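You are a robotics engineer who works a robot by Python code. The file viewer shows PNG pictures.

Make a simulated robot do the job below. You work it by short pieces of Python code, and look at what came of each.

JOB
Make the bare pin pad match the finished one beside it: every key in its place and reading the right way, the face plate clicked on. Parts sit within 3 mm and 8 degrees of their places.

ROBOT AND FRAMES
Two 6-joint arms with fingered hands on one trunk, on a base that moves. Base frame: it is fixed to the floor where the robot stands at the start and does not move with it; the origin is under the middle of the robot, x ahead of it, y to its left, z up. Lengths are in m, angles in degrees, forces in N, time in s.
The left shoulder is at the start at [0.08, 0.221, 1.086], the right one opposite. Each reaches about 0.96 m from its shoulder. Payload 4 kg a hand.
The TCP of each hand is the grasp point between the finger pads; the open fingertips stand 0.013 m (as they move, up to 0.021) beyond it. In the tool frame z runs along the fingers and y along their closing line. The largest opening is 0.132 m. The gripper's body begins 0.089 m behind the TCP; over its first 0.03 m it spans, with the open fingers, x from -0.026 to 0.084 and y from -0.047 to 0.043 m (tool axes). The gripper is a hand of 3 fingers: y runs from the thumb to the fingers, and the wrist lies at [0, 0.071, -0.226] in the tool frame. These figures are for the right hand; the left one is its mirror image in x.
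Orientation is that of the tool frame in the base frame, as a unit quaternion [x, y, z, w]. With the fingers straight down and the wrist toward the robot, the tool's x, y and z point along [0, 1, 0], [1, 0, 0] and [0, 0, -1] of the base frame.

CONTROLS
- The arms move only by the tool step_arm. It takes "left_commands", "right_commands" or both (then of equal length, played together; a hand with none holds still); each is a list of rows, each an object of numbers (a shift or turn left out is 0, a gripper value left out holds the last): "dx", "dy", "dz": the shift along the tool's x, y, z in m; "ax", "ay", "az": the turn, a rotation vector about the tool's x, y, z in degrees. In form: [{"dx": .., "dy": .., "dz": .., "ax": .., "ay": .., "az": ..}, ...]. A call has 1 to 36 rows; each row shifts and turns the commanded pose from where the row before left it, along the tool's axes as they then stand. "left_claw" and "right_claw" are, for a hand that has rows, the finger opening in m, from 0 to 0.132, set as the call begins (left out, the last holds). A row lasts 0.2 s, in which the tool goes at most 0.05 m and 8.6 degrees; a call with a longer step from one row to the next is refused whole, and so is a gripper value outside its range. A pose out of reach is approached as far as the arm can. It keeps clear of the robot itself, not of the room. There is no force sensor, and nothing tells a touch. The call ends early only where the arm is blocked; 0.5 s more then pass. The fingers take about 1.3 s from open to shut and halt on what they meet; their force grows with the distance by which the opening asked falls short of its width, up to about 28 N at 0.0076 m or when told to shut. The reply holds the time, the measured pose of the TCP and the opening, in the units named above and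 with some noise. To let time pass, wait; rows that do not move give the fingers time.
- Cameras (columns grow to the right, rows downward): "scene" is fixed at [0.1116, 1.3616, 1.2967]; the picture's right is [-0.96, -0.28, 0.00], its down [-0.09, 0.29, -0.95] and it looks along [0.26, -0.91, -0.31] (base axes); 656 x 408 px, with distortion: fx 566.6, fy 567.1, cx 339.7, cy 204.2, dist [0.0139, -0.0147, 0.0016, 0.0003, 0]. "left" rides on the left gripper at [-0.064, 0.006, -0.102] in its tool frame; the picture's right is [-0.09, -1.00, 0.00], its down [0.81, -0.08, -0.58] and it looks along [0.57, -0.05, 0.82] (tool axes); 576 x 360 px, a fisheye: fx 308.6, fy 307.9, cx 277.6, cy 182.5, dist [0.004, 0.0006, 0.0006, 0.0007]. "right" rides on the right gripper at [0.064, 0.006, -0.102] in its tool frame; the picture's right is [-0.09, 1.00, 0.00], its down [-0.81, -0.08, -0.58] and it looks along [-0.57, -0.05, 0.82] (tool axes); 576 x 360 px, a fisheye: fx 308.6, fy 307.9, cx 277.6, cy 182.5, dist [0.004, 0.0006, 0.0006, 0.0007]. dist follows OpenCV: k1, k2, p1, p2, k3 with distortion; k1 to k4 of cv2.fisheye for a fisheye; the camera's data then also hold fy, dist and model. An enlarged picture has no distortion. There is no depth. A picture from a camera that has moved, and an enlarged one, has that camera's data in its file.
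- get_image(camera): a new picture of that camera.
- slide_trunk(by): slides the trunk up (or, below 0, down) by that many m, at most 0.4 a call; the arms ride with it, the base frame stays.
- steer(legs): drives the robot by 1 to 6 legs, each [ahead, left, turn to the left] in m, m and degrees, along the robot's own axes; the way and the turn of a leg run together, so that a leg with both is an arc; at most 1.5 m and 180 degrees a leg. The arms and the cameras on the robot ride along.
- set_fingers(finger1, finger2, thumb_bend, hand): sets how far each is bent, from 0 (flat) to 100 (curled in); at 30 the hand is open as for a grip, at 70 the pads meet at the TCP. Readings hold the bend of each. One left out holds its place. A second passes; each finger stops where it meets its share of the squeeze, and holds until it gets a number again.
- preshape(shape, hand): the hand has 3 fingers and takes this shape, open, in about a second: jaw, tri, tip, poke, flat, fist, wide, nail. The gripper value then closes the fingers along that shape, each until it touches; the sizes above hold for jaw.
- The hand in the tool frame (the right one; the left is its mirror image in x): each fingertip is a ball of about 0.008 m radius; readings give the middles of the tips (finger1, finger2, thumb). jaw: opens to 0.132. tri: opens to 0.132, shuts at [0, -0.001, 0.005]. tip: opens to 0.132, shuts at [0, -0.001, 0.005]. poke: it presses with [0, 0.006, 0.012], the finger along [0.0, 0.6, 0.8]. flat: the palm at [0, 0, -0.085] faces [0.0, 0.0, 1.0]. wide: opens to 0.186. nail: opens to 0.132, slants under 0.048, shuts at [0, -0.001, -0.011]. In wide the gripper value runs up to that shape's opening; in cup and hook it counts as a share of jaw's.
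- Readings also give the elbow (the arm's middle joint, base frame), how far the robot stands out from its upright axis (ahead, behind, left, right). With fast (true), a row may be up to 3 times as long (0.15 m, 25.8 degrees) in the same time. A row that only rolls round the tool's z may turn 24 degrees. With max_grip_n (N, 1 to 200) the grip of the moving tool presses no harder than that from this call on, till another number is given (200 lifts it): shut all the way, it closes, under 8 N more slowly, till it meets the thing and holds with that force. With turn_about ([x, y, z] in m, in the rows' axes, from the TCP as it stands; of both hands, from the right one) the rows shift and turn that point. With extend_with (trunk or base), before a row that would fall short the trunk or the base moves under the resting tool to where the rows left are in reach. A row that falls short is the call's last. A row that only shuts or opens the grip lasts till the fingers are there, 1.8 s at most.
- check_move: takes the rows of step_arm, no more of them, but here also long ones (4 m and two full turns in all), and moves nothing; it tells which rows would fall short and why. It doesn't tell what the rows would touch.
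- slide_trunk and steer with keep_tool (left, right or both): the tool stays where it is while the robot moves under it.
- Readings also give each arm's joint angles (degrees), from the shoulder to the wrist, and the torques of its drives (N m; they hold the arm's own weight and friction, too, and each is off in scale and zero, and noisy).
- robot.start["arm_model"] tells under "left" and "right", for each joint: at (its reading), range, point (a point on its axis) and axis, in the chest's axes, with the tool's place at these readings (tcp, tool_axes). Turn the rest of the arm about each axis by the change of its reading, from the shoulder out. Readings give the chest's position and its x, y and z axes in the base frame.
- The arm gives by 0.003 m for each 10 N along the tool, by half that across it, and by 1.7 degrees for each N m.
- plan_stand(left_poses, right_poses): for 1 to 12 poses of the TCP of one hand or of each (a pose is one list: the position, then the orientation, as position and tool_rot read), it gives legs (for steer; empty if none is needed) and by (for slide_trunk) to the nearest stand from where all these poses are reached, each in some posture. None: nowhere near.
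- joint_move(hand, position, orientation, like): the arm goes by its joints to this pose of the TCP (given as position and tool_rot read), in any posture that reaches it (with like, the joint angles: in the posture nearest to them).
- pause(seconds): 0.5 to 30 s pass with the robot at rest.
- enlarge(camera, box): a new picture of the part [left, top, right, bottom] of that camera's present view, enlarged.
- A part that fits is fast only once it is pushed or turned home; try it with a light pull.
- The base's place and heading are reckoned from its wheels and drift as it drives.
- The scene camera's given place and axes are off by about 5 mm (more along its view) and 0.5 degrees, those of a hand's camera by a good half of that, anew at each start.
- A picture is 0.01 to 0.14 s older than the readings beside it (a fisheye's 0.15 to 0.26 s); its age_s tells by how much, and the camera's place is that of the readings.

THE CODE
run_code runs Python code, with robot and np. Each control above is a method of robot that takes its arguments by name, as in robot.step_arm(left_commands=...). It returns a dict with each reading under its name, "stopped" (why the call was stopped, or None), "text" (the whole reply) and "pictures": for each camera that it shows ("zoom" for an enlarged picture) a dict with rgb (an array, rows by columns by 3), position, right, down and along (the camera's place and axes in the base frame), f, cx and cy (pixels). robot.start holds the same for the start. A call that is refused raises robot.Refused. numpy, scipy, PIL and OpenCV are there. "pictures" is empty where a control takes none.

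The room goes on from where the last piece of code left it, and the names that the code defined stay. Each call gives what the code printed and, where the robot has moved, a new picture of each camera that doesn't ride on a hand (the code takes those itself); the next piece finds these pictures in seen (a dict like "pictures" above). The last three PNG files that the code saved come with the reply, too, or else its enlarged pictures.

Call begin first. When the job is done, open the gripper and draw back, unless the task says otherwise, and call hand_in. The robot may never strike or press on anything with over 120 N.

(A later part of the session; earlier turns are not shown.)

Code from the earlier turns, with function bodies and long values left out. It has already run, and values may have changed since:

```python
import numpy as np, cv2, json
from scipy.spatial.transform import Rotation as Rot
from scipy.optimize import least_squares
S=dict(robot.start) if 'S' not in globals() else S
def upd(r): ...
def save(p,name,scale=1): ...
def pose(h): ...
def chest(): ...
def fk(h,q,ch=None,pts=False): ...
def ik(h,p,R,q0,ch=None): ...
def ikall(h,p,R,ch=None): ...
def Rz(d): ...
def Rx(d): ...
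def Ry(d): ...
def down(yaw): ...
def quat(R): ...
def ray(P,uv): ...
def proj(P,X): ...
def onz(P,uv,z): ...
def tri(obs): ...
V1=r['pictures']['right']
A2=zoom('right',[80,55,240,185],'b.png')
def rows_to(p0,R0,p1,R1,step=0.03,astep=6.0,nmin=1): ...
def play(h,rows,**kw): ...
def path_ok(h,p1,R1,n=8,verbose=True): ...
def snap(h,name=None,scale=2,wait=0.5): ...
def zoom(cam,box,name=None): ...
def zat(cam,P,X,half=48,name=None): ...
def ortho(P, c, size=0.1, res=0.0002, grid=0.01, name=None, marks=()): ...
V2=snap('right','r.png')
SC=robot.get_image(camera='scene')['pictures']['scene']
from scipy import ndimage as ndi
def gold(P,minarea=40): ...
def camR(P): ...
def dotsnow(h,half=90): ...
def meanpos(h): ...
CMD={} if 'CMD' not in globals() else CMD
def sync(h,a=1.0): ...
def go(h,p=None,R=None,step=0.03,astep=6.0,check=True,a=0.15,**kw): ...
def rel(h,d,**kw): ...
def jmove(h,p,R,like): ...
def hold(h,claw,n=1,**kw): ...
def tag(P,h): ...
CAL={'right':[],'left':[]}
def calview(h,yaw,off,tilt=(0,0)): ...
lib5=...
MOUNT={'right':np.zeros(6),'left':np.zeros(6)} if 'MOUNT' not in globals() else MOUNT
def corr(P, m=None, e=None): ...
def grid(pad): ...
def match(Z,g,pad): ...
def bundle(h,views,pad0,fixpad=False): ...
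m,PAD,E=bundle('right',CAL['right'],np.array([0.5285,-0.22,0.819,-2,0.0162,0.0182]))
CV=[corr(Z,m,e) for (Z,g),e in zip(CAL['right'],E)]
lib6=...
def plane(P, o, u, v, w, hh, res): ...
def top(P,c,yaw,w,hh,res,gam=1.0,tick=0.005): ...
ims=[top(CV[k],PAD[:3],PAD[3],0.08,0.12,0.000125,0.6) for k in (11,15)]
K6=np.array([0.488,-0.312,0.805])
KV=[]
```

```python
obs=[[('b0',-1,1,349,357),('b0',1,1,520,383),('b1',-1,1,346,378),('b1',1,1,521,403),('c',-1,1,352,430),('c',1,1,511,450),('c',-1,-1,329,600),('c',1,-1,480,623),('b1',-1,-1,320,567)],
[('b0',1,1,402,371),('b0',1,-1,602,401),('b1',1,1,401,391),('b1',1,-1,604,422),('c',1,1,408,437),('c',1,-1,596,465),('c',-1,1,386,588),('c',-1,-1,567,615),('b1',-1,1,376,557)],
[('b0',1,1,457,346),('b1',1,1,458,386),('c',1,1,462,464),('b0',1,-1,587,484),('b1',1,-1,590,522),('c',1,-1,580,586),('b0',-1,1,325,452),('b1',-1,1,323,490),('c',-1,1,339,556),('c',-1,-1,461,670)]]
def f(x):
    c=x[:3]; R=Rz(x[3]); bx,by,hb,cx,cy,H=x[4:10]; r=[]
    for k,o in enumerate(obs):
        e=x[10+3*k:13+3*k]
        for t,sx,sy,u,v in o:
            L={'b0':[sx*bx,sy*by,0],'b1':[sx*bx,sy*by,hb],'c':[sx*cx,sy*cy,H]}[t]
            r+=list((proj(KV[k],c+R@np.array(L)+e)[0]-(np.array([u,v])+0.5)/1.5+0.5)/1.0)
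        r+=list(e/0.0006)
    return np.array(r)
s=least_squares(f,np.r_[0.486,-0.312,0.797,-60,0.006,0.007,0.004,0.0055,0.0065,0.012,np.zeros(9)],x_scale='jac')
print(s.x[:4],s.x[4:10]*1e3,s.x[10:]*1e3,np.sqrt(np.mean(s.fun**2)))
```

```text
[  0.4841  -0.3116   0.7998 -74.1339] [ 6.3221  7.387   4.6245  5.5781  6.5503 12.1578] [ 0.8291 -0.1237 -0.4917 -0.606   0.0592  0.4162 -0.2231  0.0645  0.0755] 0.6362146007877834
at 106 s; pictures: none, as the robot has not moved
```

```python
lib7=r'''
ZT=0.7997
BX,BY,HB,CX,CY,HK=0.00632,0.00739,0.0046,0.00558,0.00655,0.0122
PY=0.01786; PX=0.01588
def boxes(kind):
    if kind=='key': return [(-BX,BX,-BY,BY,0,HB),(-CX,CX,-CY,CY,HB+0.0005,HK)]
    if kind=='strip': return [(-BX,BX,-BY-PY,BY+PY,0,HB)]+[(-CX,CX,-CY+k*PY,CY+k*PY,HB+0.0005,HK) for k in (-1,0,1)]
def box_edges(b,skipbottom=False):
    x0,x1,y0,y1,z0,z1=b; E=[]
    for z,nz in ((z0,-1),(z1,1)):
        if nz<0 and skipbottom: continue
        for y,ny in ((y0,-1),(y1,1)): E.append(((x0,y,z),(x1,y,z),(0,ny,0),(0,0,nz)))
        for x,nx in ((x0,-1),(x1,1)): E.append(((x,y0,z),(x,y1,z),(nx,0,0),(0,0,nz)))
    for x,nx in ((x0,-1),(x1,1)):
        for y,ny in ((y0,-1),(y1,1)): E.append(((x,y,z0),(x,y,z1),(nx,0,0),(0,ny,0)))
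    return E
def hidden(Xl,cl,B,eps=0.00012):
    d=cl-Xl; d=np.where(np.abs(d)<1e-9,1e-9,d); h=np.zeros(len(Xl),bool)
    for b in B:
        lo=np.array(b[0::2])+eps; hi=np.array(b[1::2])-eps
        t1=(lo-Xl)/d; t2=(hi-Xl)/d; tn=np.minimum(t1,t2).max(1); tf=np.maximum(t1,t2).min(1)
        h|=(tn<tf)&(tf>0)
    return h
def caps_hidden(X,cam,caps):
    h=np.zeros(len(X),bool); d=cam-X; L=np.linalg.norm(d,axis=1); d=d/L[:,None]
    for c,r in caps:
        t=np.clip(((c-X)*d).sum(1),0,L); h|=np.linalg.norm(X+d*t[:,None]-c,axis=1)<r
    return h
def samples(B,c,R,cam,ds=0.0004,occ=()):
    cl=R.T@(cam-c); XS=[];TS=[];WS=[]
    for i,b in enumerate(B):
        for a0,a1,n1,n2 in box_edges(b,skipbottom=(i>0)):
            a0=np.array(a0);a1=np.array(a1); v=cl-(a0+a1)/2; v/=np.linalg.norm(v); f1=np.dot(n1,v); f2=np.dot(n2,v)
            if max(f1,f2)<=0.0: continue
            sil=min(f1,f2)<=0.0
            if not sil and n2[2]==0: continue
            if not sil and min(f1,f2)<0.15: continue
            L=np.linalg.norm(a1-a0); n=max(2,int((L-0.0012)/ds)); t=(a1-a0)/L
            for s in np.linspace(0.0006,L-0.0006,n): XS.append(a0+t*s); TS.append(t); WS.append(1.0 if sil else 0.4)
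    XS=np.array(XS);TS=np.array(TS);WS=np.array(WS)
    ok=~hidden(XS,cl,B)
    if len(occ): ok&=~caps_hidden(c+XS@R.T,cam,occ)
    return XS[ok],TS[ok],WS[ok]
def feat(P):
    if '_f' not in P:
        a=np.asarray(P['rgb']).astype(np.float32); P['_f']=cv2.GaussianBlur(np.sqrt(a+4)*16,(0,0),0.8)
    return P['_f']
def search(P,uv,nrm,rad):
    F=feat(P); s=np.arange(-rad-1,rad+1.01,0.5)
    U=(uv[:,0,None]+nrm[:,0,None]*s).astype(np.float32); V=(uv[:,1,None]+nrm[:,1,None]*s).astype(np.float32)
    tx,ty=-nrm[:,1,None],nrm[:,0,None]
    I=sum(cv2.remap(F,(U+k*tx).astype(np.float32),(V+k*ty).astype(np.float32),cv2.INTER_LINEAR,borderMode=cv2.BORDER_REPLICATE) for k in (-1.5,0,1.5))/3
    G=np.linalg.norm(I[:,2:]-I[:,:-2],axis=2); s=s[1:-1]
    Gw=G*np.exp(-0.5*(s/(rad*0.9))**2); j=np.clip(Gw[:,1:-1].argmax(1)+1,1,len(s)-2); k=np.arange(len(j))
    a,b,c=G[k,j-1],G[k,j],G[k,j+1]; den=a-2*b+c
    off=np.where(den<-1e-6,np.clip(0.5*(a-c)/np.where(den<-1e-6,den,-1),-1,1),0)
    H,W=F.shape[:2]; inside=(uv[:,0]>3)&(uv[:,0]<W-4)&(uv[:,1]>3)&(uv[:,1]<H-4)
    return s[j]+0.5*off, b*inside
def fit(views,B,c,R,sig,occ=(),rads=(10,7,5,3,2.5,2),prior=None,gmin=2.5):
    # sig: prior sd of (x,y,z,rx,ry,rz) in base axes, m and deg, about prior (or the start)
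    c=np.array(c,float); R=R.copy(); cp,Rp=(c.copy(),R.copy()) if prior is None else prior
    sg=np.r_[sig[:3],np.radians(sig[3:])]
    for rad in rads:
        D=[]
        for P in views:
            XS,TS,WS=samples(B,c,R,np.array(P['position']),occ=occ)
            uv=proj(P,c+XS@R.T); t=proj(P,c+(XS+TS*1e-4)@R.T)-uv; t/=np.linalg.norm(t,axis=1)[:,None]+1e-12
            n=np.c_[-t[:,1],t[:,0]]; d,g=search(P,uv,n,rad); w=WS*np.clip((g-gmin)/6,0,1)
            D.append((P,XS,uv+n*d[:,None],n,w))
        def f(x):
            cc=c+x[:3]; RR=Rot.from_rotvec(x[3:]).as_matrix()@R
            r=[w*((proj(P,cc+XS@RR.T)-tg)*n).sum(1) for P,XS,tg,n,w in D]
            r=np.concatenate(r); s_=max(0.6,rad/4); r=np.sign(r)*s_*np.sqrt(np.log1p((r/s_)**2))
            return np.r_[r/2.0,(cc-cp)/sg[:3],Rot.from_matrix(RR@Rp.T).as_rotvec()/sg[3:]]
        s=least_squares(f,np.zeros(6),x_scale=[1e-3]*3+[0.1]*3)
        c=c+s.x[:3]; R=Rot.from_rotvec(s.x[3:]).as_matrix()@R
    res=np.concatenate([((proj(P,c+XS@R.T)-tg)*n).sum(1) for P,XS,tg,n,w in D]); w=np.concatenate([d[4] for d in D])
    return c,R,dict(inl=round(float(np.mean((np.abs(res)<1.0)&(w>0.1))),2),n=len(res),sd=np.sqrt(np.diag(np.linalg.inv(s.jac.T@s.jac)))*np.r_[[1e3]*3,[57.3]*3])
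def overlay(P,B,c,R,occ=(),scale=1.5,im=None,col=(255,0,0),gam=0.75):
    if im is None:
        im=cv2.resize(np.asarray(P['rgb']).astype(np.uint8),None,fx=scale,fy=scale,interpolation=cv2.INTER_CUBIC); im=(255*(im/255.)**gam).astype(np.uint8)
    XS,_,_=samples(B,c,R,np.array(P['position']),ds=0.0007,occ=occ)
    for u,v in (proj(P,c+XS@R.T)+0.5)*scale-0.5: cv2.circle(im,(int(round(u)),int(round(v))),1,col,-1)
    return im
def eul(R): return Rot.from_matrix(R).as_euler('ZYX',degrees=True)   # heading, pitch, roll
def notgreen(P):
    a=np.asarray(P['rgb']).astype(float)+2
    return ~((a[...,0]<0.62*a[...,1])&(a[...,2]>0.68*a[...,1]))
def coarse(P,B,c0,heads,z=None):
    z=ZT if z is None else z
    m=ndi.binary_opening(notgreen(P)&(np.asarray(P['rgb']).max(2)>25),iterations=2); m=ndi.binary_fill_holes(ndi.binary_closing(m,iterations=3)); lab,n=ndi.label(m)
    u0=proj(P,[c0[0],c0[1],z+0.006])[0]; cs=np.array(ndi.center_of_mass(m,lab,range(1,n+1)))[:,::-1]; ar=ndi.sum(m,lab,range(1,n+1))
    i=np.argmin(np.linalg.norm(cs-u0,axis=1)+1e4*(ar<800)); m=lab==i+1; best=None
    def sil(c,R):
        o=np.zeros(m.shape,np.uint8)
        for b in B:
            V=np.array([[x,y,zz] for x in b[0:2] for y in b[2:4] for zz in b[4:6]])
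            cv2.fillConvexPoly(o,cv2.convexHull(np.round(proj(P,c+V@R.T)).astype(np.int32)),1)
        return o>0
    for hd in heads:
        c=onz(P,cs[i],z+0.006)[0]-[0,0,0.006]; R=Rz(hd); o=sil(c,R); yy,xx=np.nonzero(o)
        c=c+onz(P,cs[i],z+0.006)[0]-onz(P,(xx.mean(),yy.mean()),z+0.006)[0]; o=sil(c,R)
        iou=(o&m).sum()/(o|m).sum()
        if best is None or iou>best[0]: best=(iou,c,hd)
    return best
FLAT=np.array([0.01,0.01,1e-5,1e-3,1e-3,20])
def locate(P,kind,c0,hd0,span=40):
    B=boxes(kind); iou,c,hd=coarse(P,B,c0,np.arange(hd0-span,hd0+span+1,3))
    c,R,q=fit([P],B,c,Rz(hd),FLAT,rads=(6,4,3,2))
    return c,R,(round(iou,2),q['inl'])
'''
open('lib7.py','w').write(lib7); exec(lib7)
ims=[]
for Z in KV:
    c,R,q=locate(Z,'key',K6,-70); print(c,eul(R),q)
    c2,R2,q2=fit([Z],boxes('key'),c,R,np.array([.01,.01,.01,10,10,10]),rads=(4,3,2)); print('   free',c2,eul(R2),q2)
    ims.append(overlay(Z,boxes('key'),c,R)[280:720,240:680])
save(np.hstack(ims),'a.png')
```

```text
[ 0.485  -0.3116  0.7997] [-74.3925   0.      -0.    ] (np.float64(0.96), 0.86)
   free [ 0.4847 -0.3117  0.7986] [-74.5063   0.3417   0.6605] {'inl': 0.89, 'n': 244, 'sd': array([0.2004, 0.0904, 0.6705, 0.4105, 0.6204, 0.2725])}
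[ 0.4834 -0.3114  0.7997] [-74.5557  -0.       0.    ] (np.float64(0.99), 0.8)
   free [ 0.4836 -0.3119  0.8013] [-74.2333   0.3339  -0.2744] {'inl': 0.75, 'n': 250, 'sd': array([0.0904, 0.1764, 0.6205, 0.4826, 0.401 , 0.2921])}
[ 0.4839 -0.3115  0.7997] [-74.1036  -0.       0.    ] (np.float64(0.96), 0.84)
   free [ 0.4844 -0.3117  0.8004] [-74.3683  -0.3397   0.0713] {'inl': 0.86, 'n': 279, 'sd': array([0.2187, 0.0918, 0.3667, 0.3781, 0.5058, 0.3556])}
at 106 s; pictures: a.png
```

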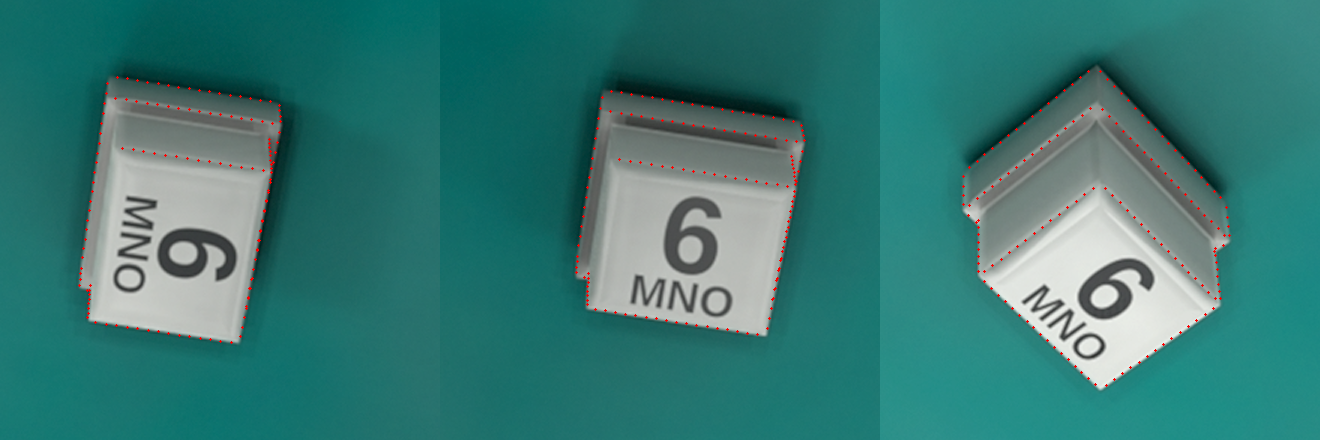

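```python
go('right',[0.53,-0.33,0.93]);go('right',[0.53,-0.41,0.93],down(-100))
P=snap('right','r.png',wait=0.7); P=corr(tag(P,'right'))
def look(h,P,X,half=48): return corr(tag(zat(h,P,X,half),h))
PARTS={'6':dict(c=np.array([0.4841,-0.3116,ZT]),hd=-74.3,kind='key')}
ims=[]
for n,kind,c0,half in [('5','key',(0.475,-0.447),48),('7','key',(0.519,-0.451),48),('S','strip',(0.57,-0.455),60),('C','strip',(0.57,-0.366),60)]:
    Z=look('right',P,[c0[0],c0[1],0.806],half); c,R,q=locate(Z,kind,c0,0,90); print(n,c,eul(R),q)
    PARTS[n]=dict(c=c,hd=eul(R)[0],kind=kind)
    ims.append(top(Z,c+[0,0,HK],eul(R)[0],0.06,0.03,0.0001))
save(np.vstack([np.hstack(ims[:2]),np.hstack(ims[2:])]),'a.png')
```

```text
5 [ 0.473  -0.4475  0.7997] [-67.114  -0.      0.   ] (np.float64(0.96), 0.75)
7 [ 0.5176 -0.4512  0.7997] [19.4342 -0.      0.    ] (np.float64(0.96), 0.85)
S [ 0.5723 -0.4686  0.7997] [-49.8367   0.       0.    ] (np.float64(0.87), 0.5)
C [ 0.5687 -0.3656  0.7997] [59.7081  0.      0.    ] (np.float64(0.98), 0.76)
at 109 s; pictures: scene, r.png, a.png
```

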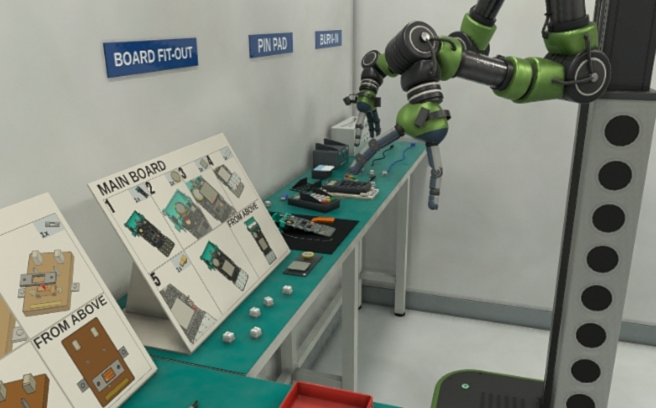

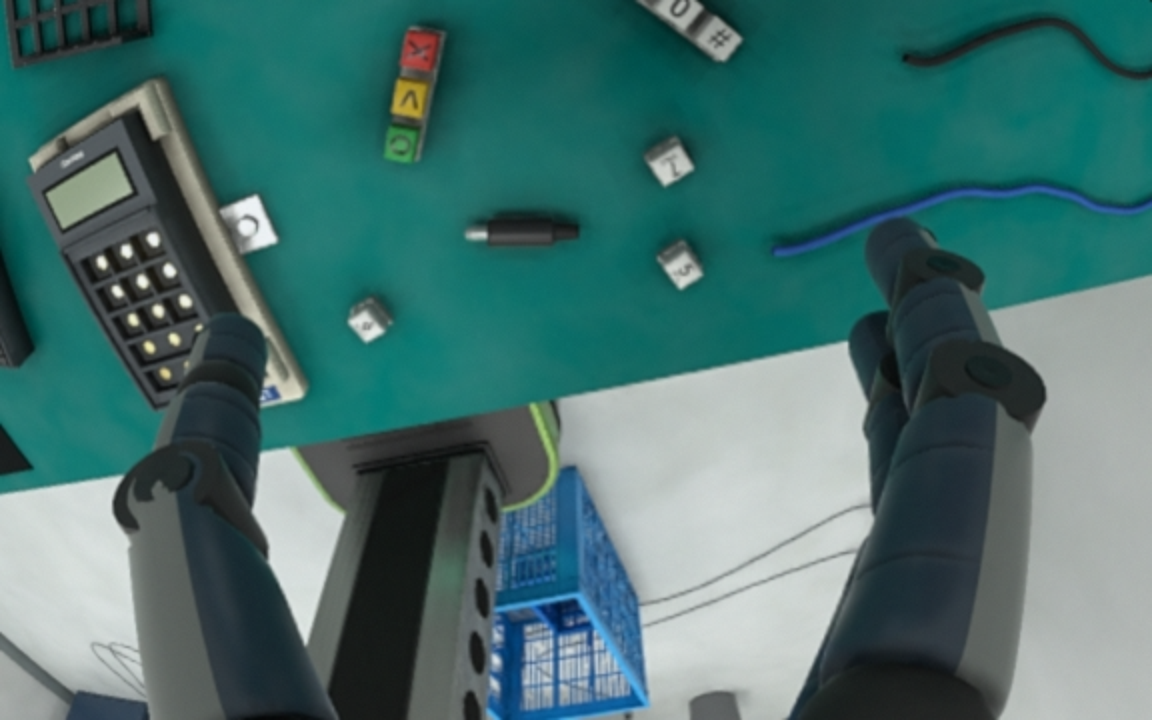

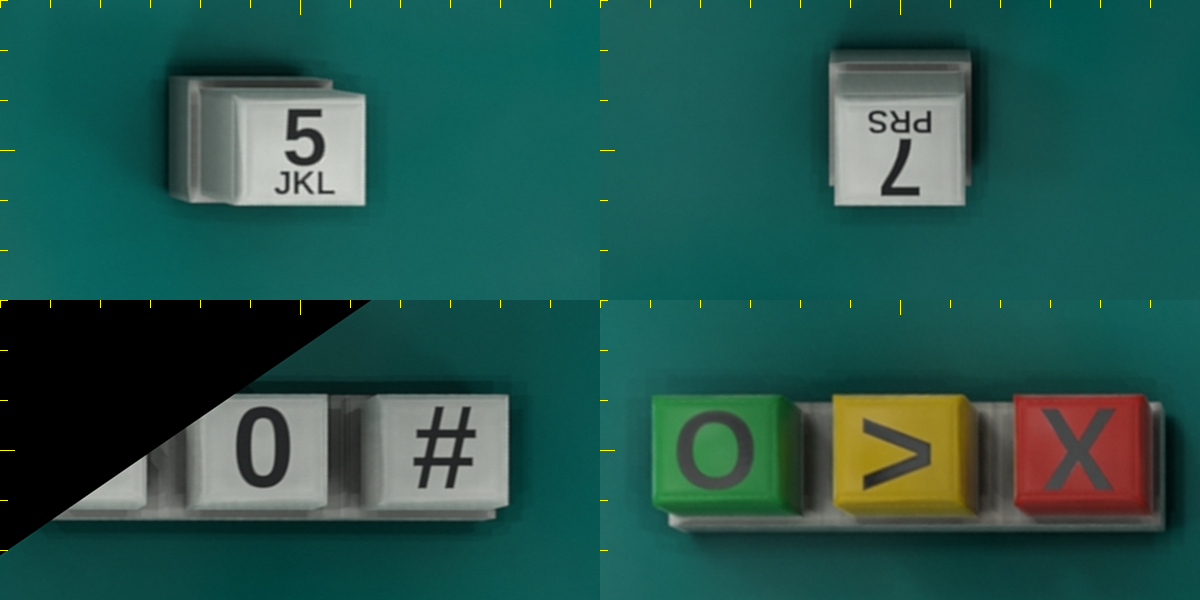

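```python
PARTS['7']['hd']-=180; PARTS['C']['hd']-=180
V1c=corr(V1,MOUNT['right']); V2c=corr(V2,MOUNT['right'])
print('far edge',onz(V1c,[(200,251),(300,249),(400,240)],ZT)); print('near edge',onz(V1c,[(200,17),(300,7),(450,18)],ZT))
print('key9',onz(V2c,[(519/2,470/2)],ZT+0.007))
lib8=r'''
def solA(h,p,R):
    best=None
    for j5,j7 in ((0,0),(-35,-90),(35,90),(-20,-150),(20,150)):
        az=np.degrees(np.arctan2(p[1]-(0.22 if h=='left' else -0.22),p[0]-0.08))*(1 if h=='left' else -1)
        q,e=ik(h,np.array(p,float),R,[az,15,0,70,j5,-80,j7])
        if e<5e-4 and q[5]<0 and abs(q[4])<100: return q
    return None
def jgo(h,p,R,zmin=0.88,xmax=0.72):
    p=np.array(p,float); q=solA(h,p,R)
    if q is None: raise RuntimeError('no solution')
    q0=np.array(S[h+'_joint angles'],float); pts=[]; w=S[h+'_finger_gap']/2+0.018
    for s in np.linspace(0,1,15):
        pp,RR=fk(h,q0+(q-q0)*s); pts+=[pp+RR@np.array([0,sy*w,0.013]) for sy in (-1,1)]
    pts=np.array(pts); print('jgo',np.round(q),'lo',pts.min(0),'hi',pts.max(0))
    if pts[:,2].min()<zmin or pts[:,0].max()>xmax: raise RuntimeError('path too near')
    return jmove(h,p,R,q)
def look(h,P,X,half=48): return corr(tag(zat(h,P,X,half),h))
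def view(h,wait=0.6): return corr(tag(snap(h,wait=wait),h))
'''
open('lib8.py','w').write(lib8); exec(lib8)
go('right',[0.50,-0.28,0.95],down(-95))
jgo('right',[0.50,-0.25,0.95],down(95))
go('right',[0.63,-0.22,0.92],down(90)@Ry(12))
P=view('right'); save(P,'r.png',2)
PL1=look('right',P,[0.665,-0.22,0.805],85); save(PL1,'a.png',1.6)
```

```text
far edge [[ 0.75   -0.3997  0.7997]
 [ 0.756  -0.2431  0.7997]
 [ 0.7568 -0.0842  0.7997]]
near edge [[ 0.4187 -0.3254  0.7997]
 [ 0.4207 -0.2241  0.7997]
 [ 0.4292 -0.0587  0.7997]]
key9 [[ 0.728  -0.0373  0.8067]]
jgo [ -6.   5.   0.  89. -40. -94. -92.] lo [ 0.4891 -0.3757  0.8924] hi [ 0.6542 -0.1544  0.9932]
path fails at 1.0 [ -7.  49.   0.  12. -39. -80. -74.]
Traceback (most recent call last):
  File "code22", line 29, in <module>
    go('right',[0.63,-0.22,0.92],down(90)@Ry(12))
    ~~^^^^^^^^^^^^^^^^^^^^^^^^^^^^^^^^^^^^^^^^^^^
RuntimeError: unreachable
at 115 s; pictures: scene
```

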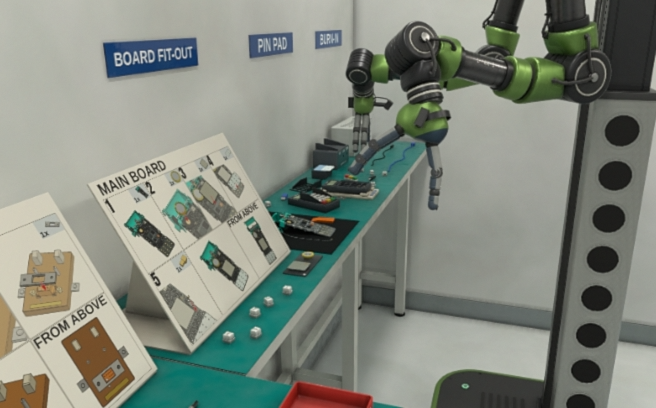

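```python
go('right',[0.62,-0.22,0.92],down(90))
P=view('right'); save(P,'r.png',2)
PL1=look('right',P,[0.665,-0.22,0.805],80); save(PL1,'a.png',1.6)
go('right',[0.62,-0.08,0.93],down(110))
P=view('right'); N1=look('right',P,[0.728,-0.037,0.805],48); save(N1,'b.png'); N1w=P
c,R,q=locate(N1,'key',[0.728,-0.037],0,90); print(c,eul(R),q)
```

```text
[ 0.7249 -0.0372  0.7997] [52.2906  0.      0.    ] (np.float64(0.98), 0.69)
at 120 s; pictures: scene, r.png, a.png, b.png
```

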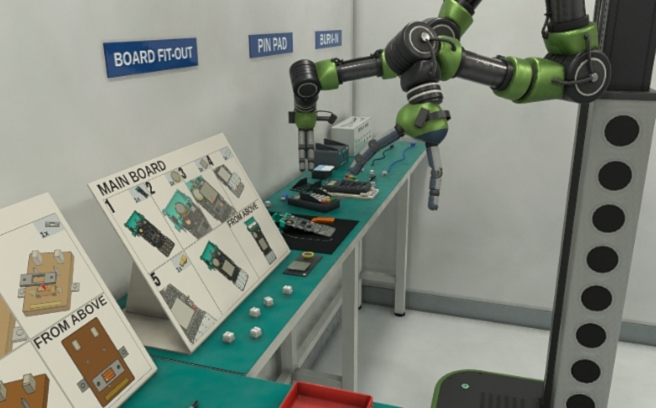

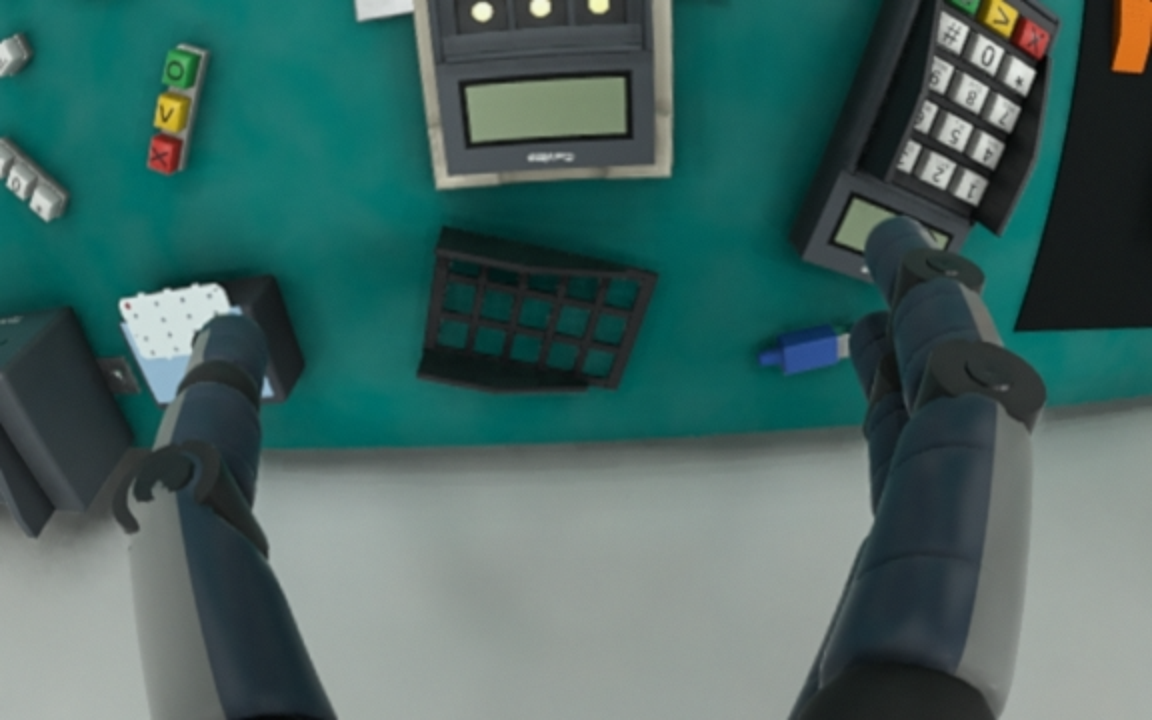

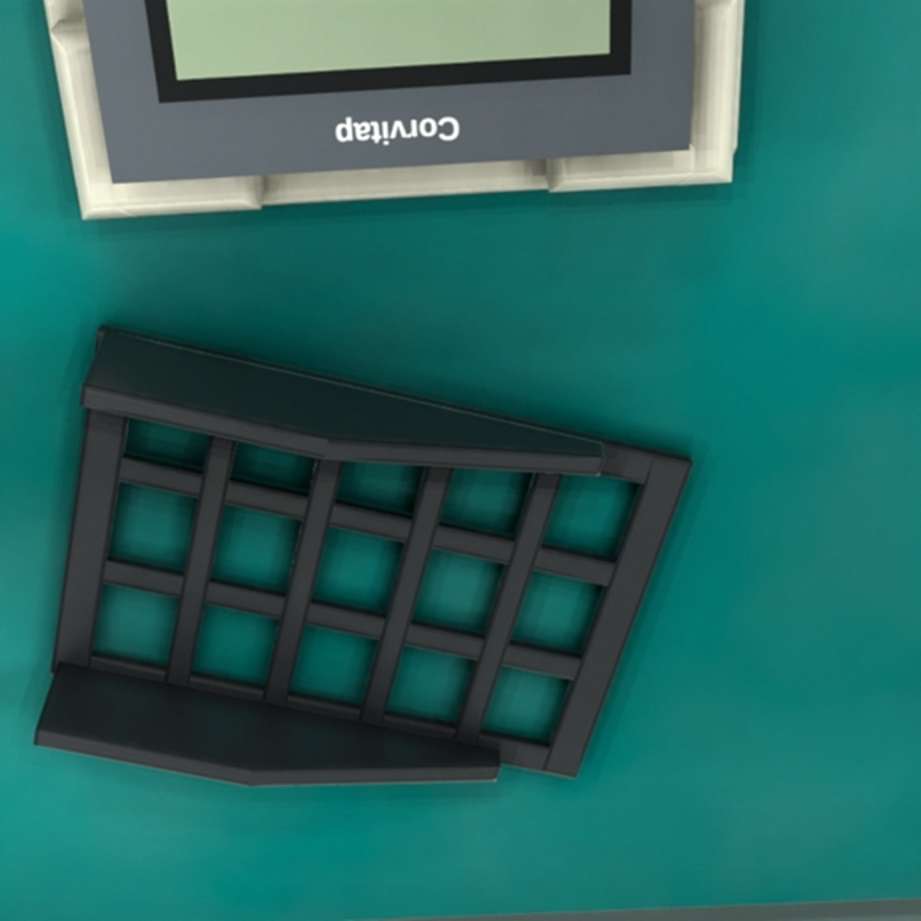

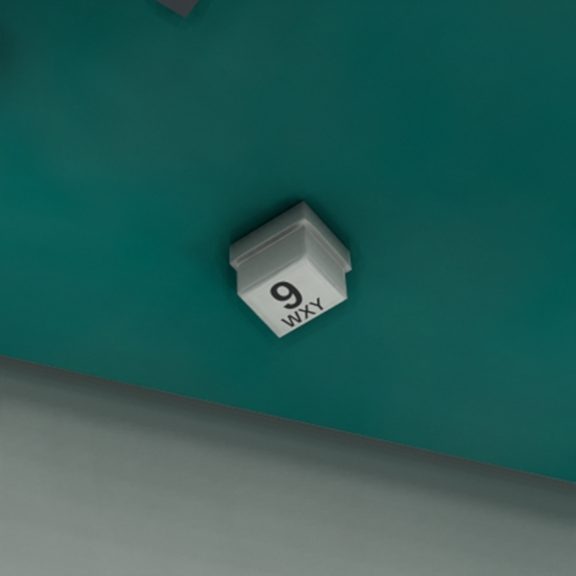

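```python
PARTS['9']=dict(c=c,hd=eul(R)[0]-180,kind='key')
print('edge',onz(N1,[(2,357),(574,482)],ZT))
go('right',[0.52,-0.22,1.0],down(100))
go('right',[0.54,-0.22,1.13],down(95)@Ry(-45))
W1=view('right'); save(W1,'r.png',2)
SZ=zoom('scene',[235,10,345,78],'a.png')
```

```text
edge [[ 0.7593 -0.0778  0.7997]
 [ 0.7619  0.0262  0.7997]]
at 125 s; pictures: scene, r.png, a.png
```

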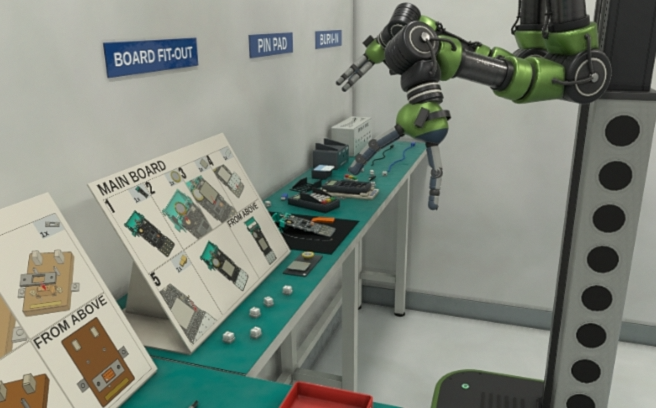

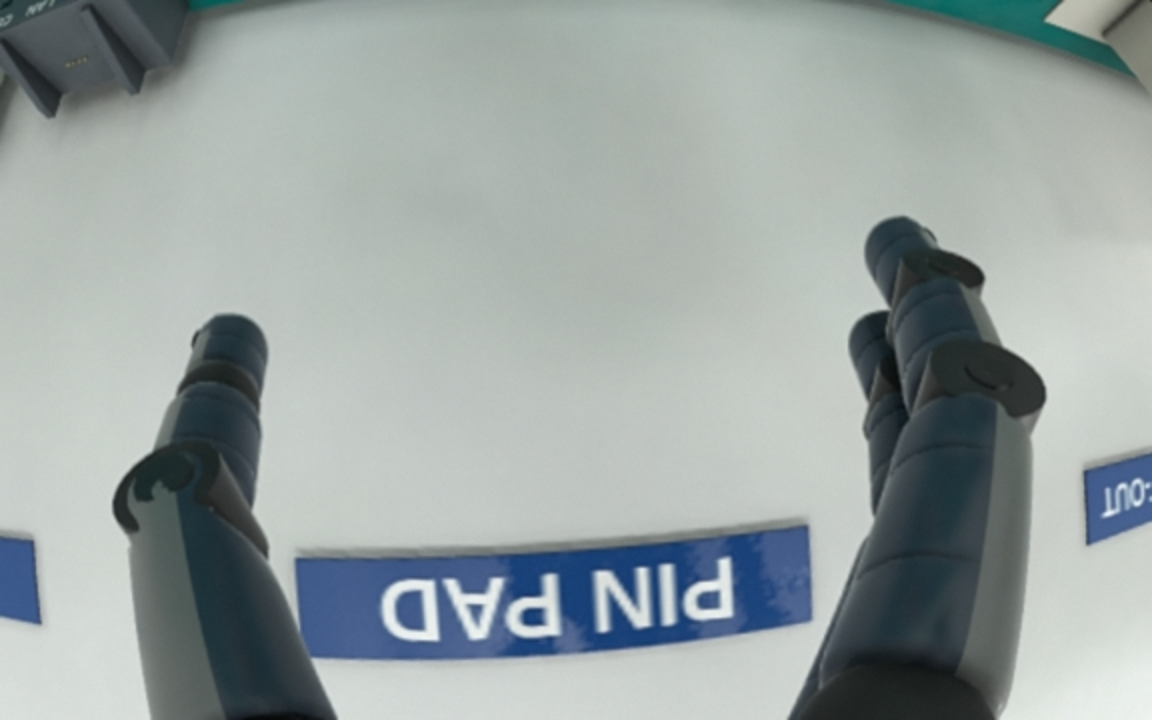

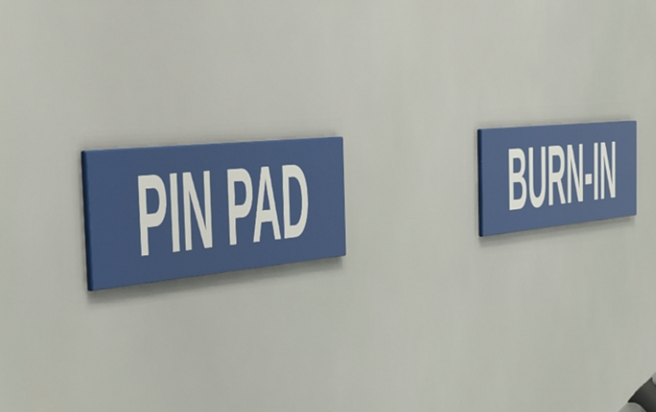

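```python
print(tri([(W1,(807/2,526/2)),(SZ,(92,290))]),tri([(W1,(811/2,620/2)),(SZ,(85,152))]),tri([(W1,(296/2,559/2)),(SZ,(346,255))]))
go('right',[0.44,-0.42,1.07],down(120))
print(S['right_joint angles'])
def trunk(by):
    r=upd(robot.slide_trunk(by=float(by)))
    if r['stopped']: print('STOPPED',r['stopped'])
    for h in CMD: CMD[h]=(CMD[h][0]+[0,0,by],CMD[h][1]); sync(h,0.4)
trunk(-0.11); print(S['chest position'],pose('left')[0],pose('right')[0])
for yaw in (90,120,150,180,-150,-120,-90):
    print(yaw,[None if (q:=solA('left',p,down(yaw))) is None else np.round(q).tolist() for p in ([0.47,0.52,0.92],[0.526,-0.22,0.84],[0.526,-0.22,0.92])])
```

```text
(array([ 0.7726, -0.0661,  1.2041]), [[-0.0, 1.2], [-0.3, 3.1]]) (array([ 0.7729, -0.0657,  1.2632]), [[-0.0, 1.1], [-0.7, 3.0]]) (array([ 0.7658, -0.3685,  1.2046]), [[-0.2, 1.6], [-0.7, 3.5]])
[23.2, -1.7, 0.0, 117.2, -22.5, -82.4, -146.9]
[0.0025, 0.0001, 1.4453] [0.2826 0.4265 0.9177] [ 0.4395 -0.4194  0.9583]
90 [None, [-40.0, 36.0, 0.0, 45.0, 36.0, -57.0, 116.0], [-40.0, 33.0, 0.0, 63.0, 32.0, -70.0, 126.0]]
120 [[46.0, 20.0, 0.0, 83.0, 41.0, -110.0, 87.0], [-43.0, 30.0, 0.0, 53.0, 15.0, -46.0, 156.0], [-43.0, 29.0, 0.0, 69.0, 13.0, -60.0, 160.0]]
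150 [[46.0, 14.0, 0.0, 91.0, 39.0, -93.0, 111.0], [-47.0, 30.0, 0.0, 53.0, -15.0, -46.0, -157.0], [-47.0, 29.0, 0.0, 69.0, -12.0, -60.0, -161.0]]
180 [[43.0, 9.0, 0.0, 98.0, 27.0, -77.0, 138.0], [-50.0, 35.0, 0.0, 45.0, -36.0, -57.0, -117.0], [-50.0, 33.0, 0.0, 63.0, -31.0, -70.0, -126.0]]
-150 [[39.0, 7.0, 0.0, 101.0, 6.0, -68.0, 171.0], [-51.0, 50.0, 0.0, 18.0, -43.0, -67.0, -82.0], [-51.0, 40.0, 0.0, 50.0, -40.0, -85.0, -97.0]]
-120 [[34.0, 8.0, 0.0, 100.0, -17.0, -71.0, -154.0], None, [-51.0, 52.0, 0.0, 28.0, -37.0, -95.0, -67.0]]
-90 [[30.0, 12.0, 0.0, 95.0, -34.0, -84.0, -124.0], None, None]
at 129 s; pictures: scene
```

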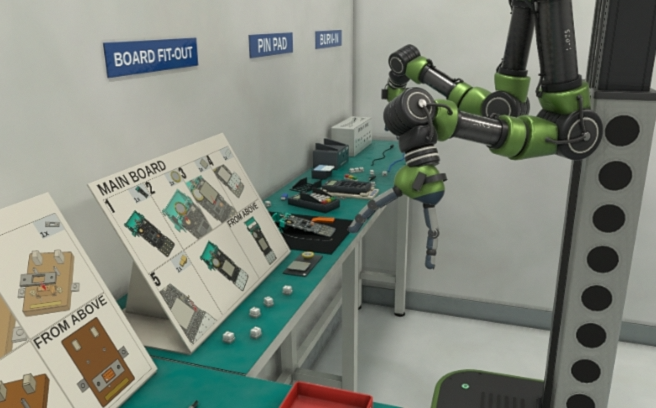

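```python
jgo('left',[0.45,0.52,0.92],down(-90),zmin=0.86,xmax=0.52)
L1=view('left'); save(L1,'l.png',2)
```

```text
jgo [  32.    9.    0.   98.  -33.  -84. -125.] lo [0.2066 0.3953 0.8683] hi [0.453  0.604  0.9339]
at 132 s; pictures: scene, l.png
```

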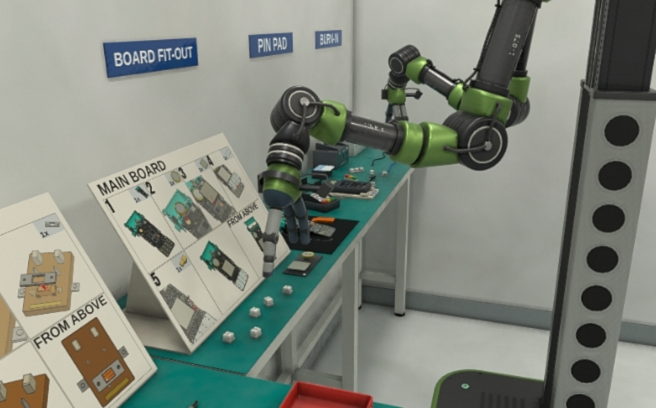

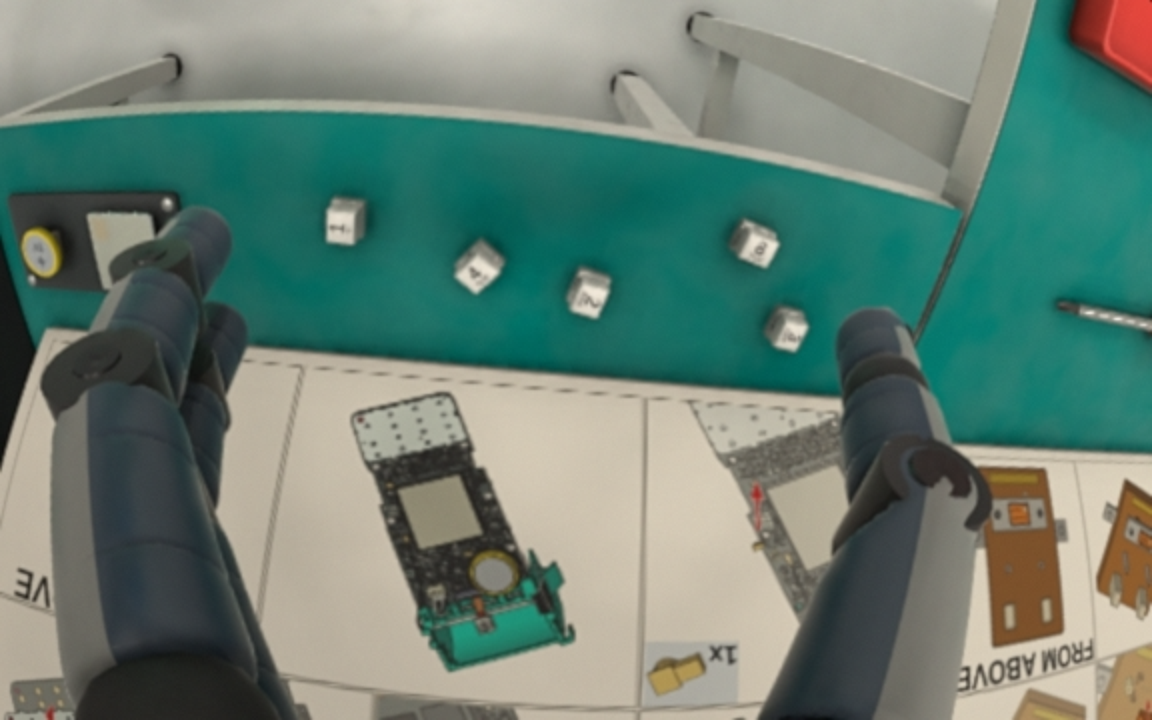

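```python
ims=[]
for n,uv in [('1',(345,221)),('4',(479,266)),('2',(589,294)),('8',(755,244)),('3',(787,329))]:
    c0=onz(L1,np.array(uv)/2,ZT+0.006)[0]
    Z=look('left',L1,c0,48); c,R,q=locate(Z,'key',c0,0,90); print(n,c,eul(R),q)
    PARTS[n]=dict(c=c,hd=eul(R)[0],kind='key')
    ims.append(top(Z,c+[0,0,HK],eul(R)[0],0.025,0.025,0.0001))
save(np.hstack(ims),'a.png')
print('board foot',onz(L1,[(250/2,347/2),(840/2,400/2)],ZT))
```

```text
1 [0.4771 0.4411 0.7997] [84.7056  0.      0.    ] (np.float64(0.98), 0.71)
4 [0.4935 0.494  0.7997] [49.7156  0.      0.    ] (np.float64(0.98), 0.63)
2 [0.5009 0.5378 0.7997] [75.181  0.    -0.   ] (np.float64(0.98), 0.65)
8 [0.4718 0.5998 0.7997] [-14.3421  -0.      -0.    ] (np.float64(0.99), 0.62)
3 [0.5085 0.6247 0.7997] [81.0475  0.     -0.    ] (np.float64(0.98), 0.7)
board foot [[0.5445 0.3853 0.7997]
 [0.5487 0.6698 0.7997]]
at 132 s; pictures: a.png
```

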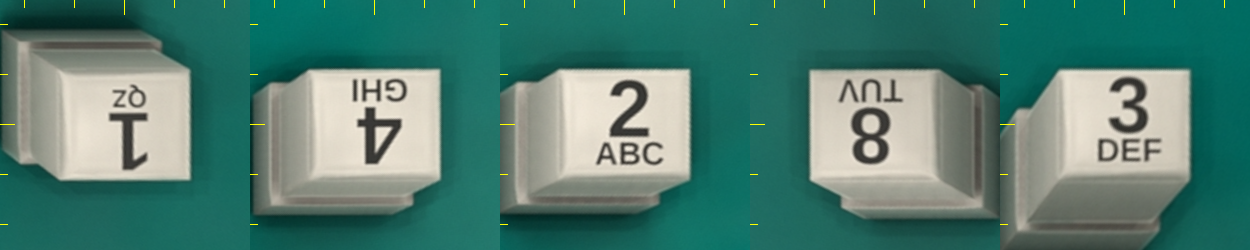

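```python
for n in '148': PARTS[n]['hd']=(PARTS[n]['hd']+360)%360-180
print({k:round(v['hd'],1) for k,v in PARTS.items()})
p=np.array([0.42,0.55,0.95]); v=p-np.array(SC['position']); v/=np.linalg.norm(v)
# tool x along the view, z down-ish
z=np.array([0,0,-1.]); z=z-v*(z@v); z/=np.linalg.norm(z); x=v; y=np.cross(z,x); R=np.c_[x,y,z]
print(R,np.degrees(np.arctan2(y[1],y[0])),solA('left',p,R))
go('left',[0.42,0.55,0.95],down(-120))
print(path_ok('left',p,R))
```

```text
{'6': -74.3, '5': np.float64(-67.1), '7': np.float64(-160.6), 'S': np.float64(-49.8), 'C': np.float64(-120.3), '9': np.float64(-127.7), '1': np.float64(-95.3), '4': np.float64(-130.3), '2': np.float64(75.2), '8': np.float64(165.7), '3': np.float64(81.0)}
[[ 0.3299 -0.9348 -0.1317]
 [-0.8681 -0.3552  0.3467]
 [-0.3708 -0.     -0.9287]] -159.193702495239 [ 36.4357   1.2002   0.     110.0016  -6.2739 -66.964  156.4661]
path fails at 0.38 [  37.    4.    0.  108.  -15.  -71. -172.]
False
at 134 s; pictures: scene
```

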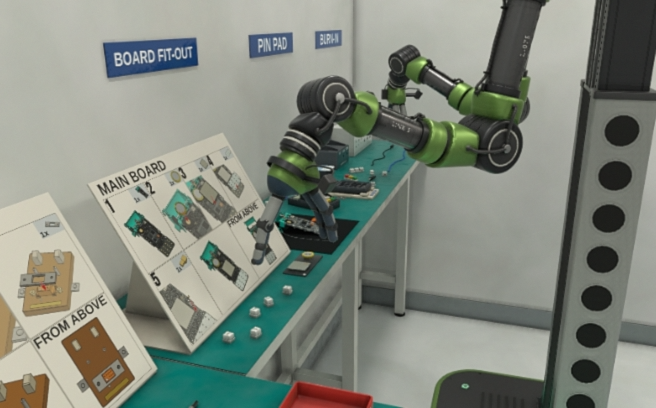

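```python
hold('left',0.010)
go('left',[0.40,0.50,0.96],down(-100))
jgo('left',[0.40,0.50,0.96],down(170),zmin=0.88,xmax=0.56)
go('left',p,R); upd(robot.pause(seconds=0.7))
Zs=zat('scene',SC,p,34); print(S['left_fingertips'],S['left_finger_gap'])
pl,Rl=pose('left')
im=plane(Zs,pl,Rl[:,1]*-1,-Rl[:,2],0.07,0.05,0.00007); save((255*(im/255.)**0.7),'a.png')
```

```text
jgo [ 49.   3.   0. 112.  33. -92. 129.] lo [0.3775 0.4679 0.9464] hi [0.5417 0.6266 1.0489]
[[-0.0117, 0.0131, 0.0055], [0.0121, 0.0132, 0.0048], [-0.0007, -0.0136, 0.0048]] 0.0097
at 146 s; pictures: scene, a.png
```

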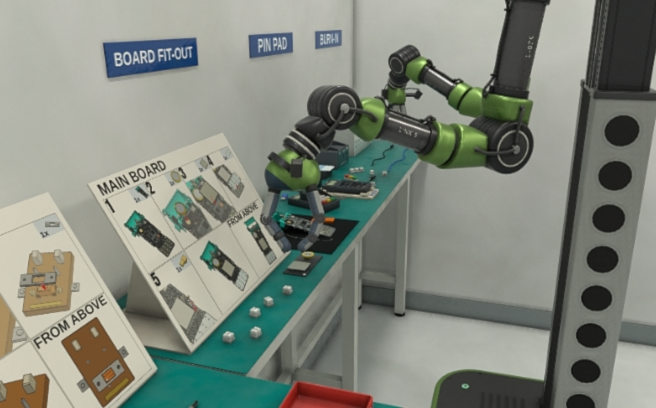

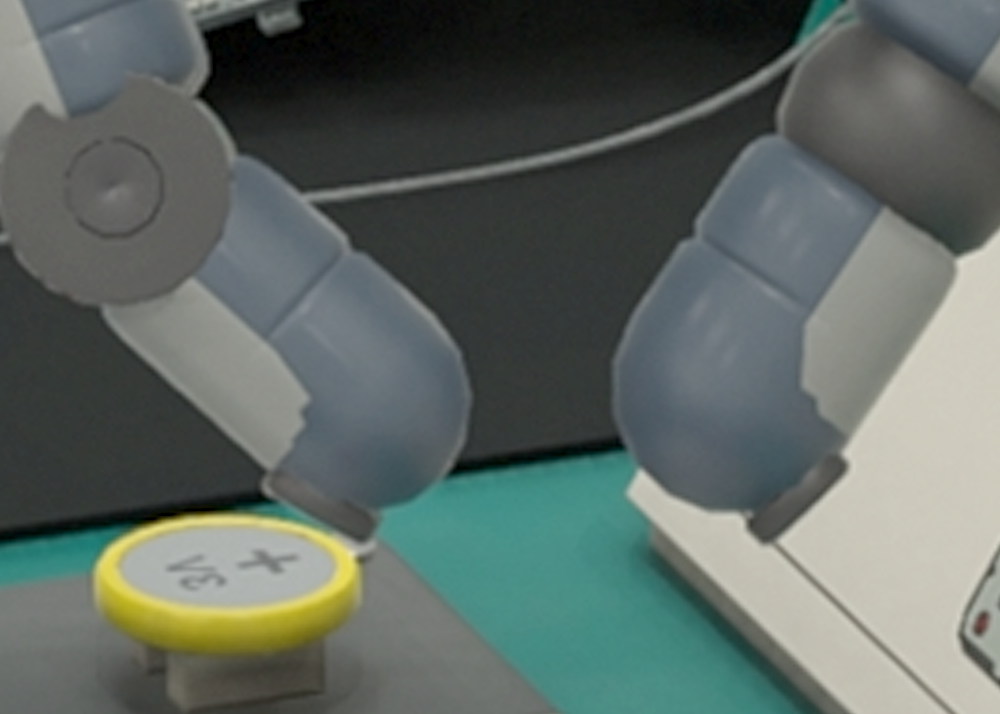

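```python
go('right',[0.40,-0.52,0.98],down(110))
go('left',[0.42,0.45,0.96],down(170)); hold('left',0.10)
go('left',[0.44,0.15,0.94],down(130))
go('left',[0.50,-0.15,0.92],down(95))
T=PAD[:3].copy()
for v in [(90,(0,0,0.075),(0,0)),(120,(0,0,0.075),(0,0)),(115,(0.03,0,0.10),(-15,0)),(100,(-0.01,0.01,0.12),(10,10)),(75,(0,0,0.08),(0,0)),(75,(0.04,0,0.10),(-20,0)),(55,(0,0,0.075),(0,0)),(40,(0,0,0.08),(0,0)),(50,(0,0,0.10),(8,-12)),(70,(0,0.0,0.11),(0,14)),(88,(0,0.01,0.13),(0,0)),(88,(0,0,0.07),(0,0))]:
    calview('left',*v)
save(np.vstack([np.hstack([cv2.resize(CAL['left'][min(i*4+j,len(CAL['left'])-1)][0]['rgb'],(288,288)) for j in range(4)]) for i in range(3)]),'a.png')
mL,PADL,EL=bundle('left',CAL['left'],PAD.copy(),fixpad=True)
```

```text
90 (0, 0, 0.075) (0, 0) 10 [-40.  33.   0.  60.  32. -67. 124.] [ 0.0002 -0.0007  0.0016]
120 (0, 0, 0.075) (0, 0) 13 [-43.  28.   0.  66.  13. -57. 159.] [0.0012 0.0018 0.0001]
115 (0.03, 0, 0.1) (-15, 0) 14 [-48.  26.   0.  74.   0. -58. 157.] [ 0.0003  0.0004 -0.0015]
100 (-0.01, 0.01, 0.12) (10, 10) 10 [-34.  30.   0.  68.  43. -69. 133.] [ 0.0008  0.0007 -0.0003]
75 (0, 0, 0.08) (0, 0) 10 [-39.  36.   0.  55.  38. -76. 109.] [ 0.0011 -0.0001  0.0002]
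75 (0.04, 0, 0.1) (-20, 0) 11 [-42.  23.   0.  78.  30. -68. 106.] [-0.0008  0.0001 -0.0003]
55 (0, 0, 0.075) (0, 0) 15 [-38.  42.   0.  43.  40. -84.  89.] [-0.0006  0.0008 -0.0014]
40 (0, 0, 0.08) (0, 0) 15 [-38.  48.   0.  33.  39. -90.  75.] [-0.0002  0.0003 -0.0017]
path fails at 0.75 [-43.  60.   0.  12.  32. -79.  84.]
70 (0, 0.0, 0.11) (0, 14) 12 [-31.  32.   0.  61.  53. -83. 100.] [-0.0014  0.0015 -0.0009]
88 (0, 0.01, 0.13) (0, 0) 3 [-40.  34.   0.  67.  32. -75. 127.] [-0.0008  0.0003  0.0018]
88 (0, 0, 0.07) (0, 0) 13 [-40.  33.   0.  58.  34. -68. 121.] [0.0001 0.0007 0.0023]
rms 0.5099732068623354 dia 0.006240269133255543 [7, 8, 13, 10, 6, 9, 10, 10, 9, 3, 7]
mount [1.2389 0.8025 1.2023] [-0.1351  0.4058  0.1543] sd [0.6891 0.9095 1.037 ] [0.1206 0.2078 0.2827]
pad [0.5263325113127221, -0.21984193889767684, 0.8222624785703473, -1.5894843516779062, 0.015881846395316354, 0.017861287687447682] sd [0.0005 0.0005 0.0012 0.3283 0.     0.    ]
view err sd [0.4935 0.8041 0.4898] [0.0279 0.0184 0.0242]
at 182 s; pictures: scene, a.png
```

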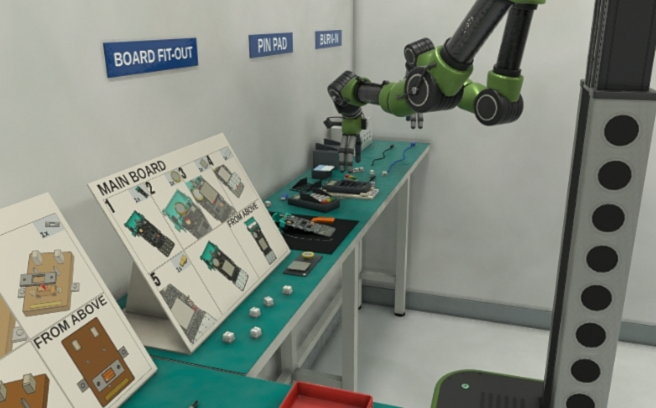

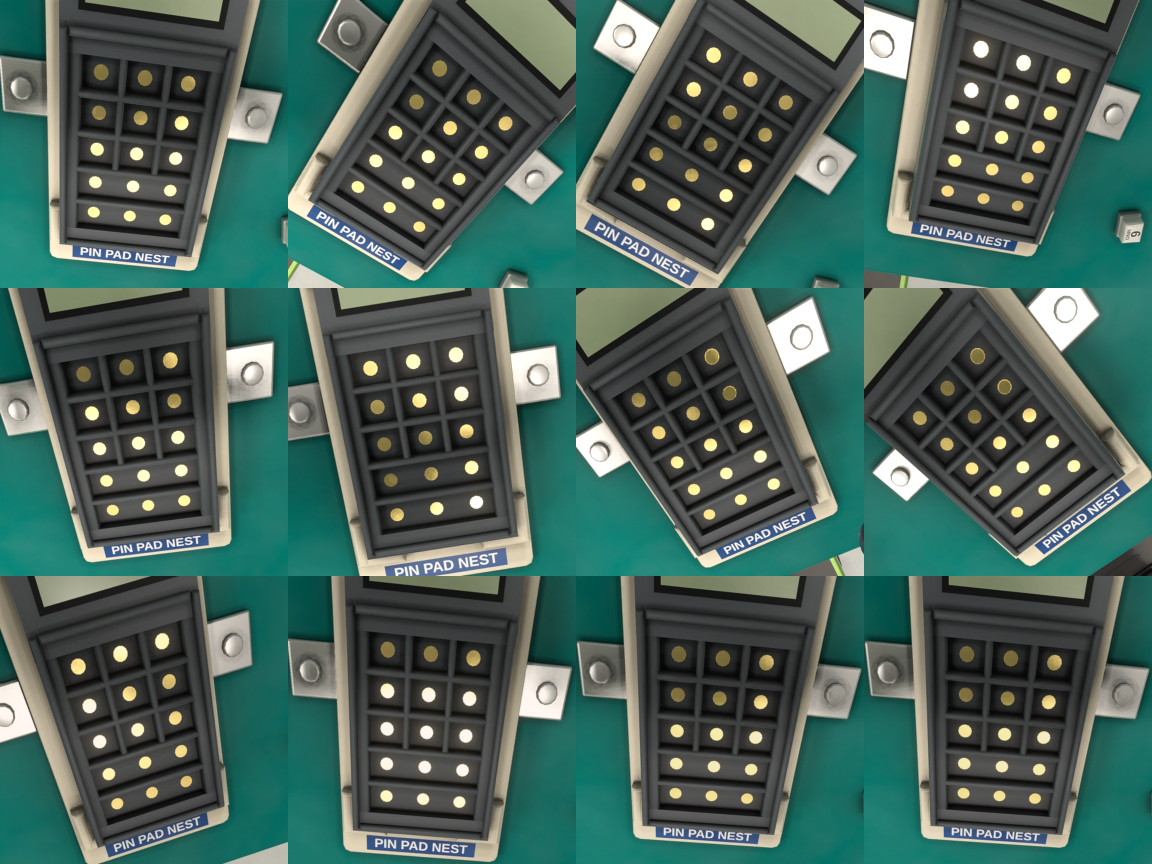

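```python
MOUNT['left']=mL
CVL=[corr(Z,mL,e) for (Z,g),e in zip(CAL['left'],EL)]
RP=Rz(PAD[3])
def padpt(x,y,z=0): return PAD[:3]+RP@np.array([x,y,z])
ims=[top(CV[k],padpt(0.066,0,0.009),PAD[3],0.08,0.05,0.000125) for k in (1,4)]
ims2=[top(CV[k],padpt(-0.062,0,-0.016),PAD[3],0.08,0.03,0.000125) for k in (4,15)]
ims3=[top(CV[k],padpt(0.066,0,0.009),PAD[3],0.08,0.05,0.000125) for k in (17,18)]
save(np.vstack([np.hstack(ims),np.hstack(ims3),np.hstack(ims2)]),'a.png')
```

```text
at 182 s; pictures: a.png
```

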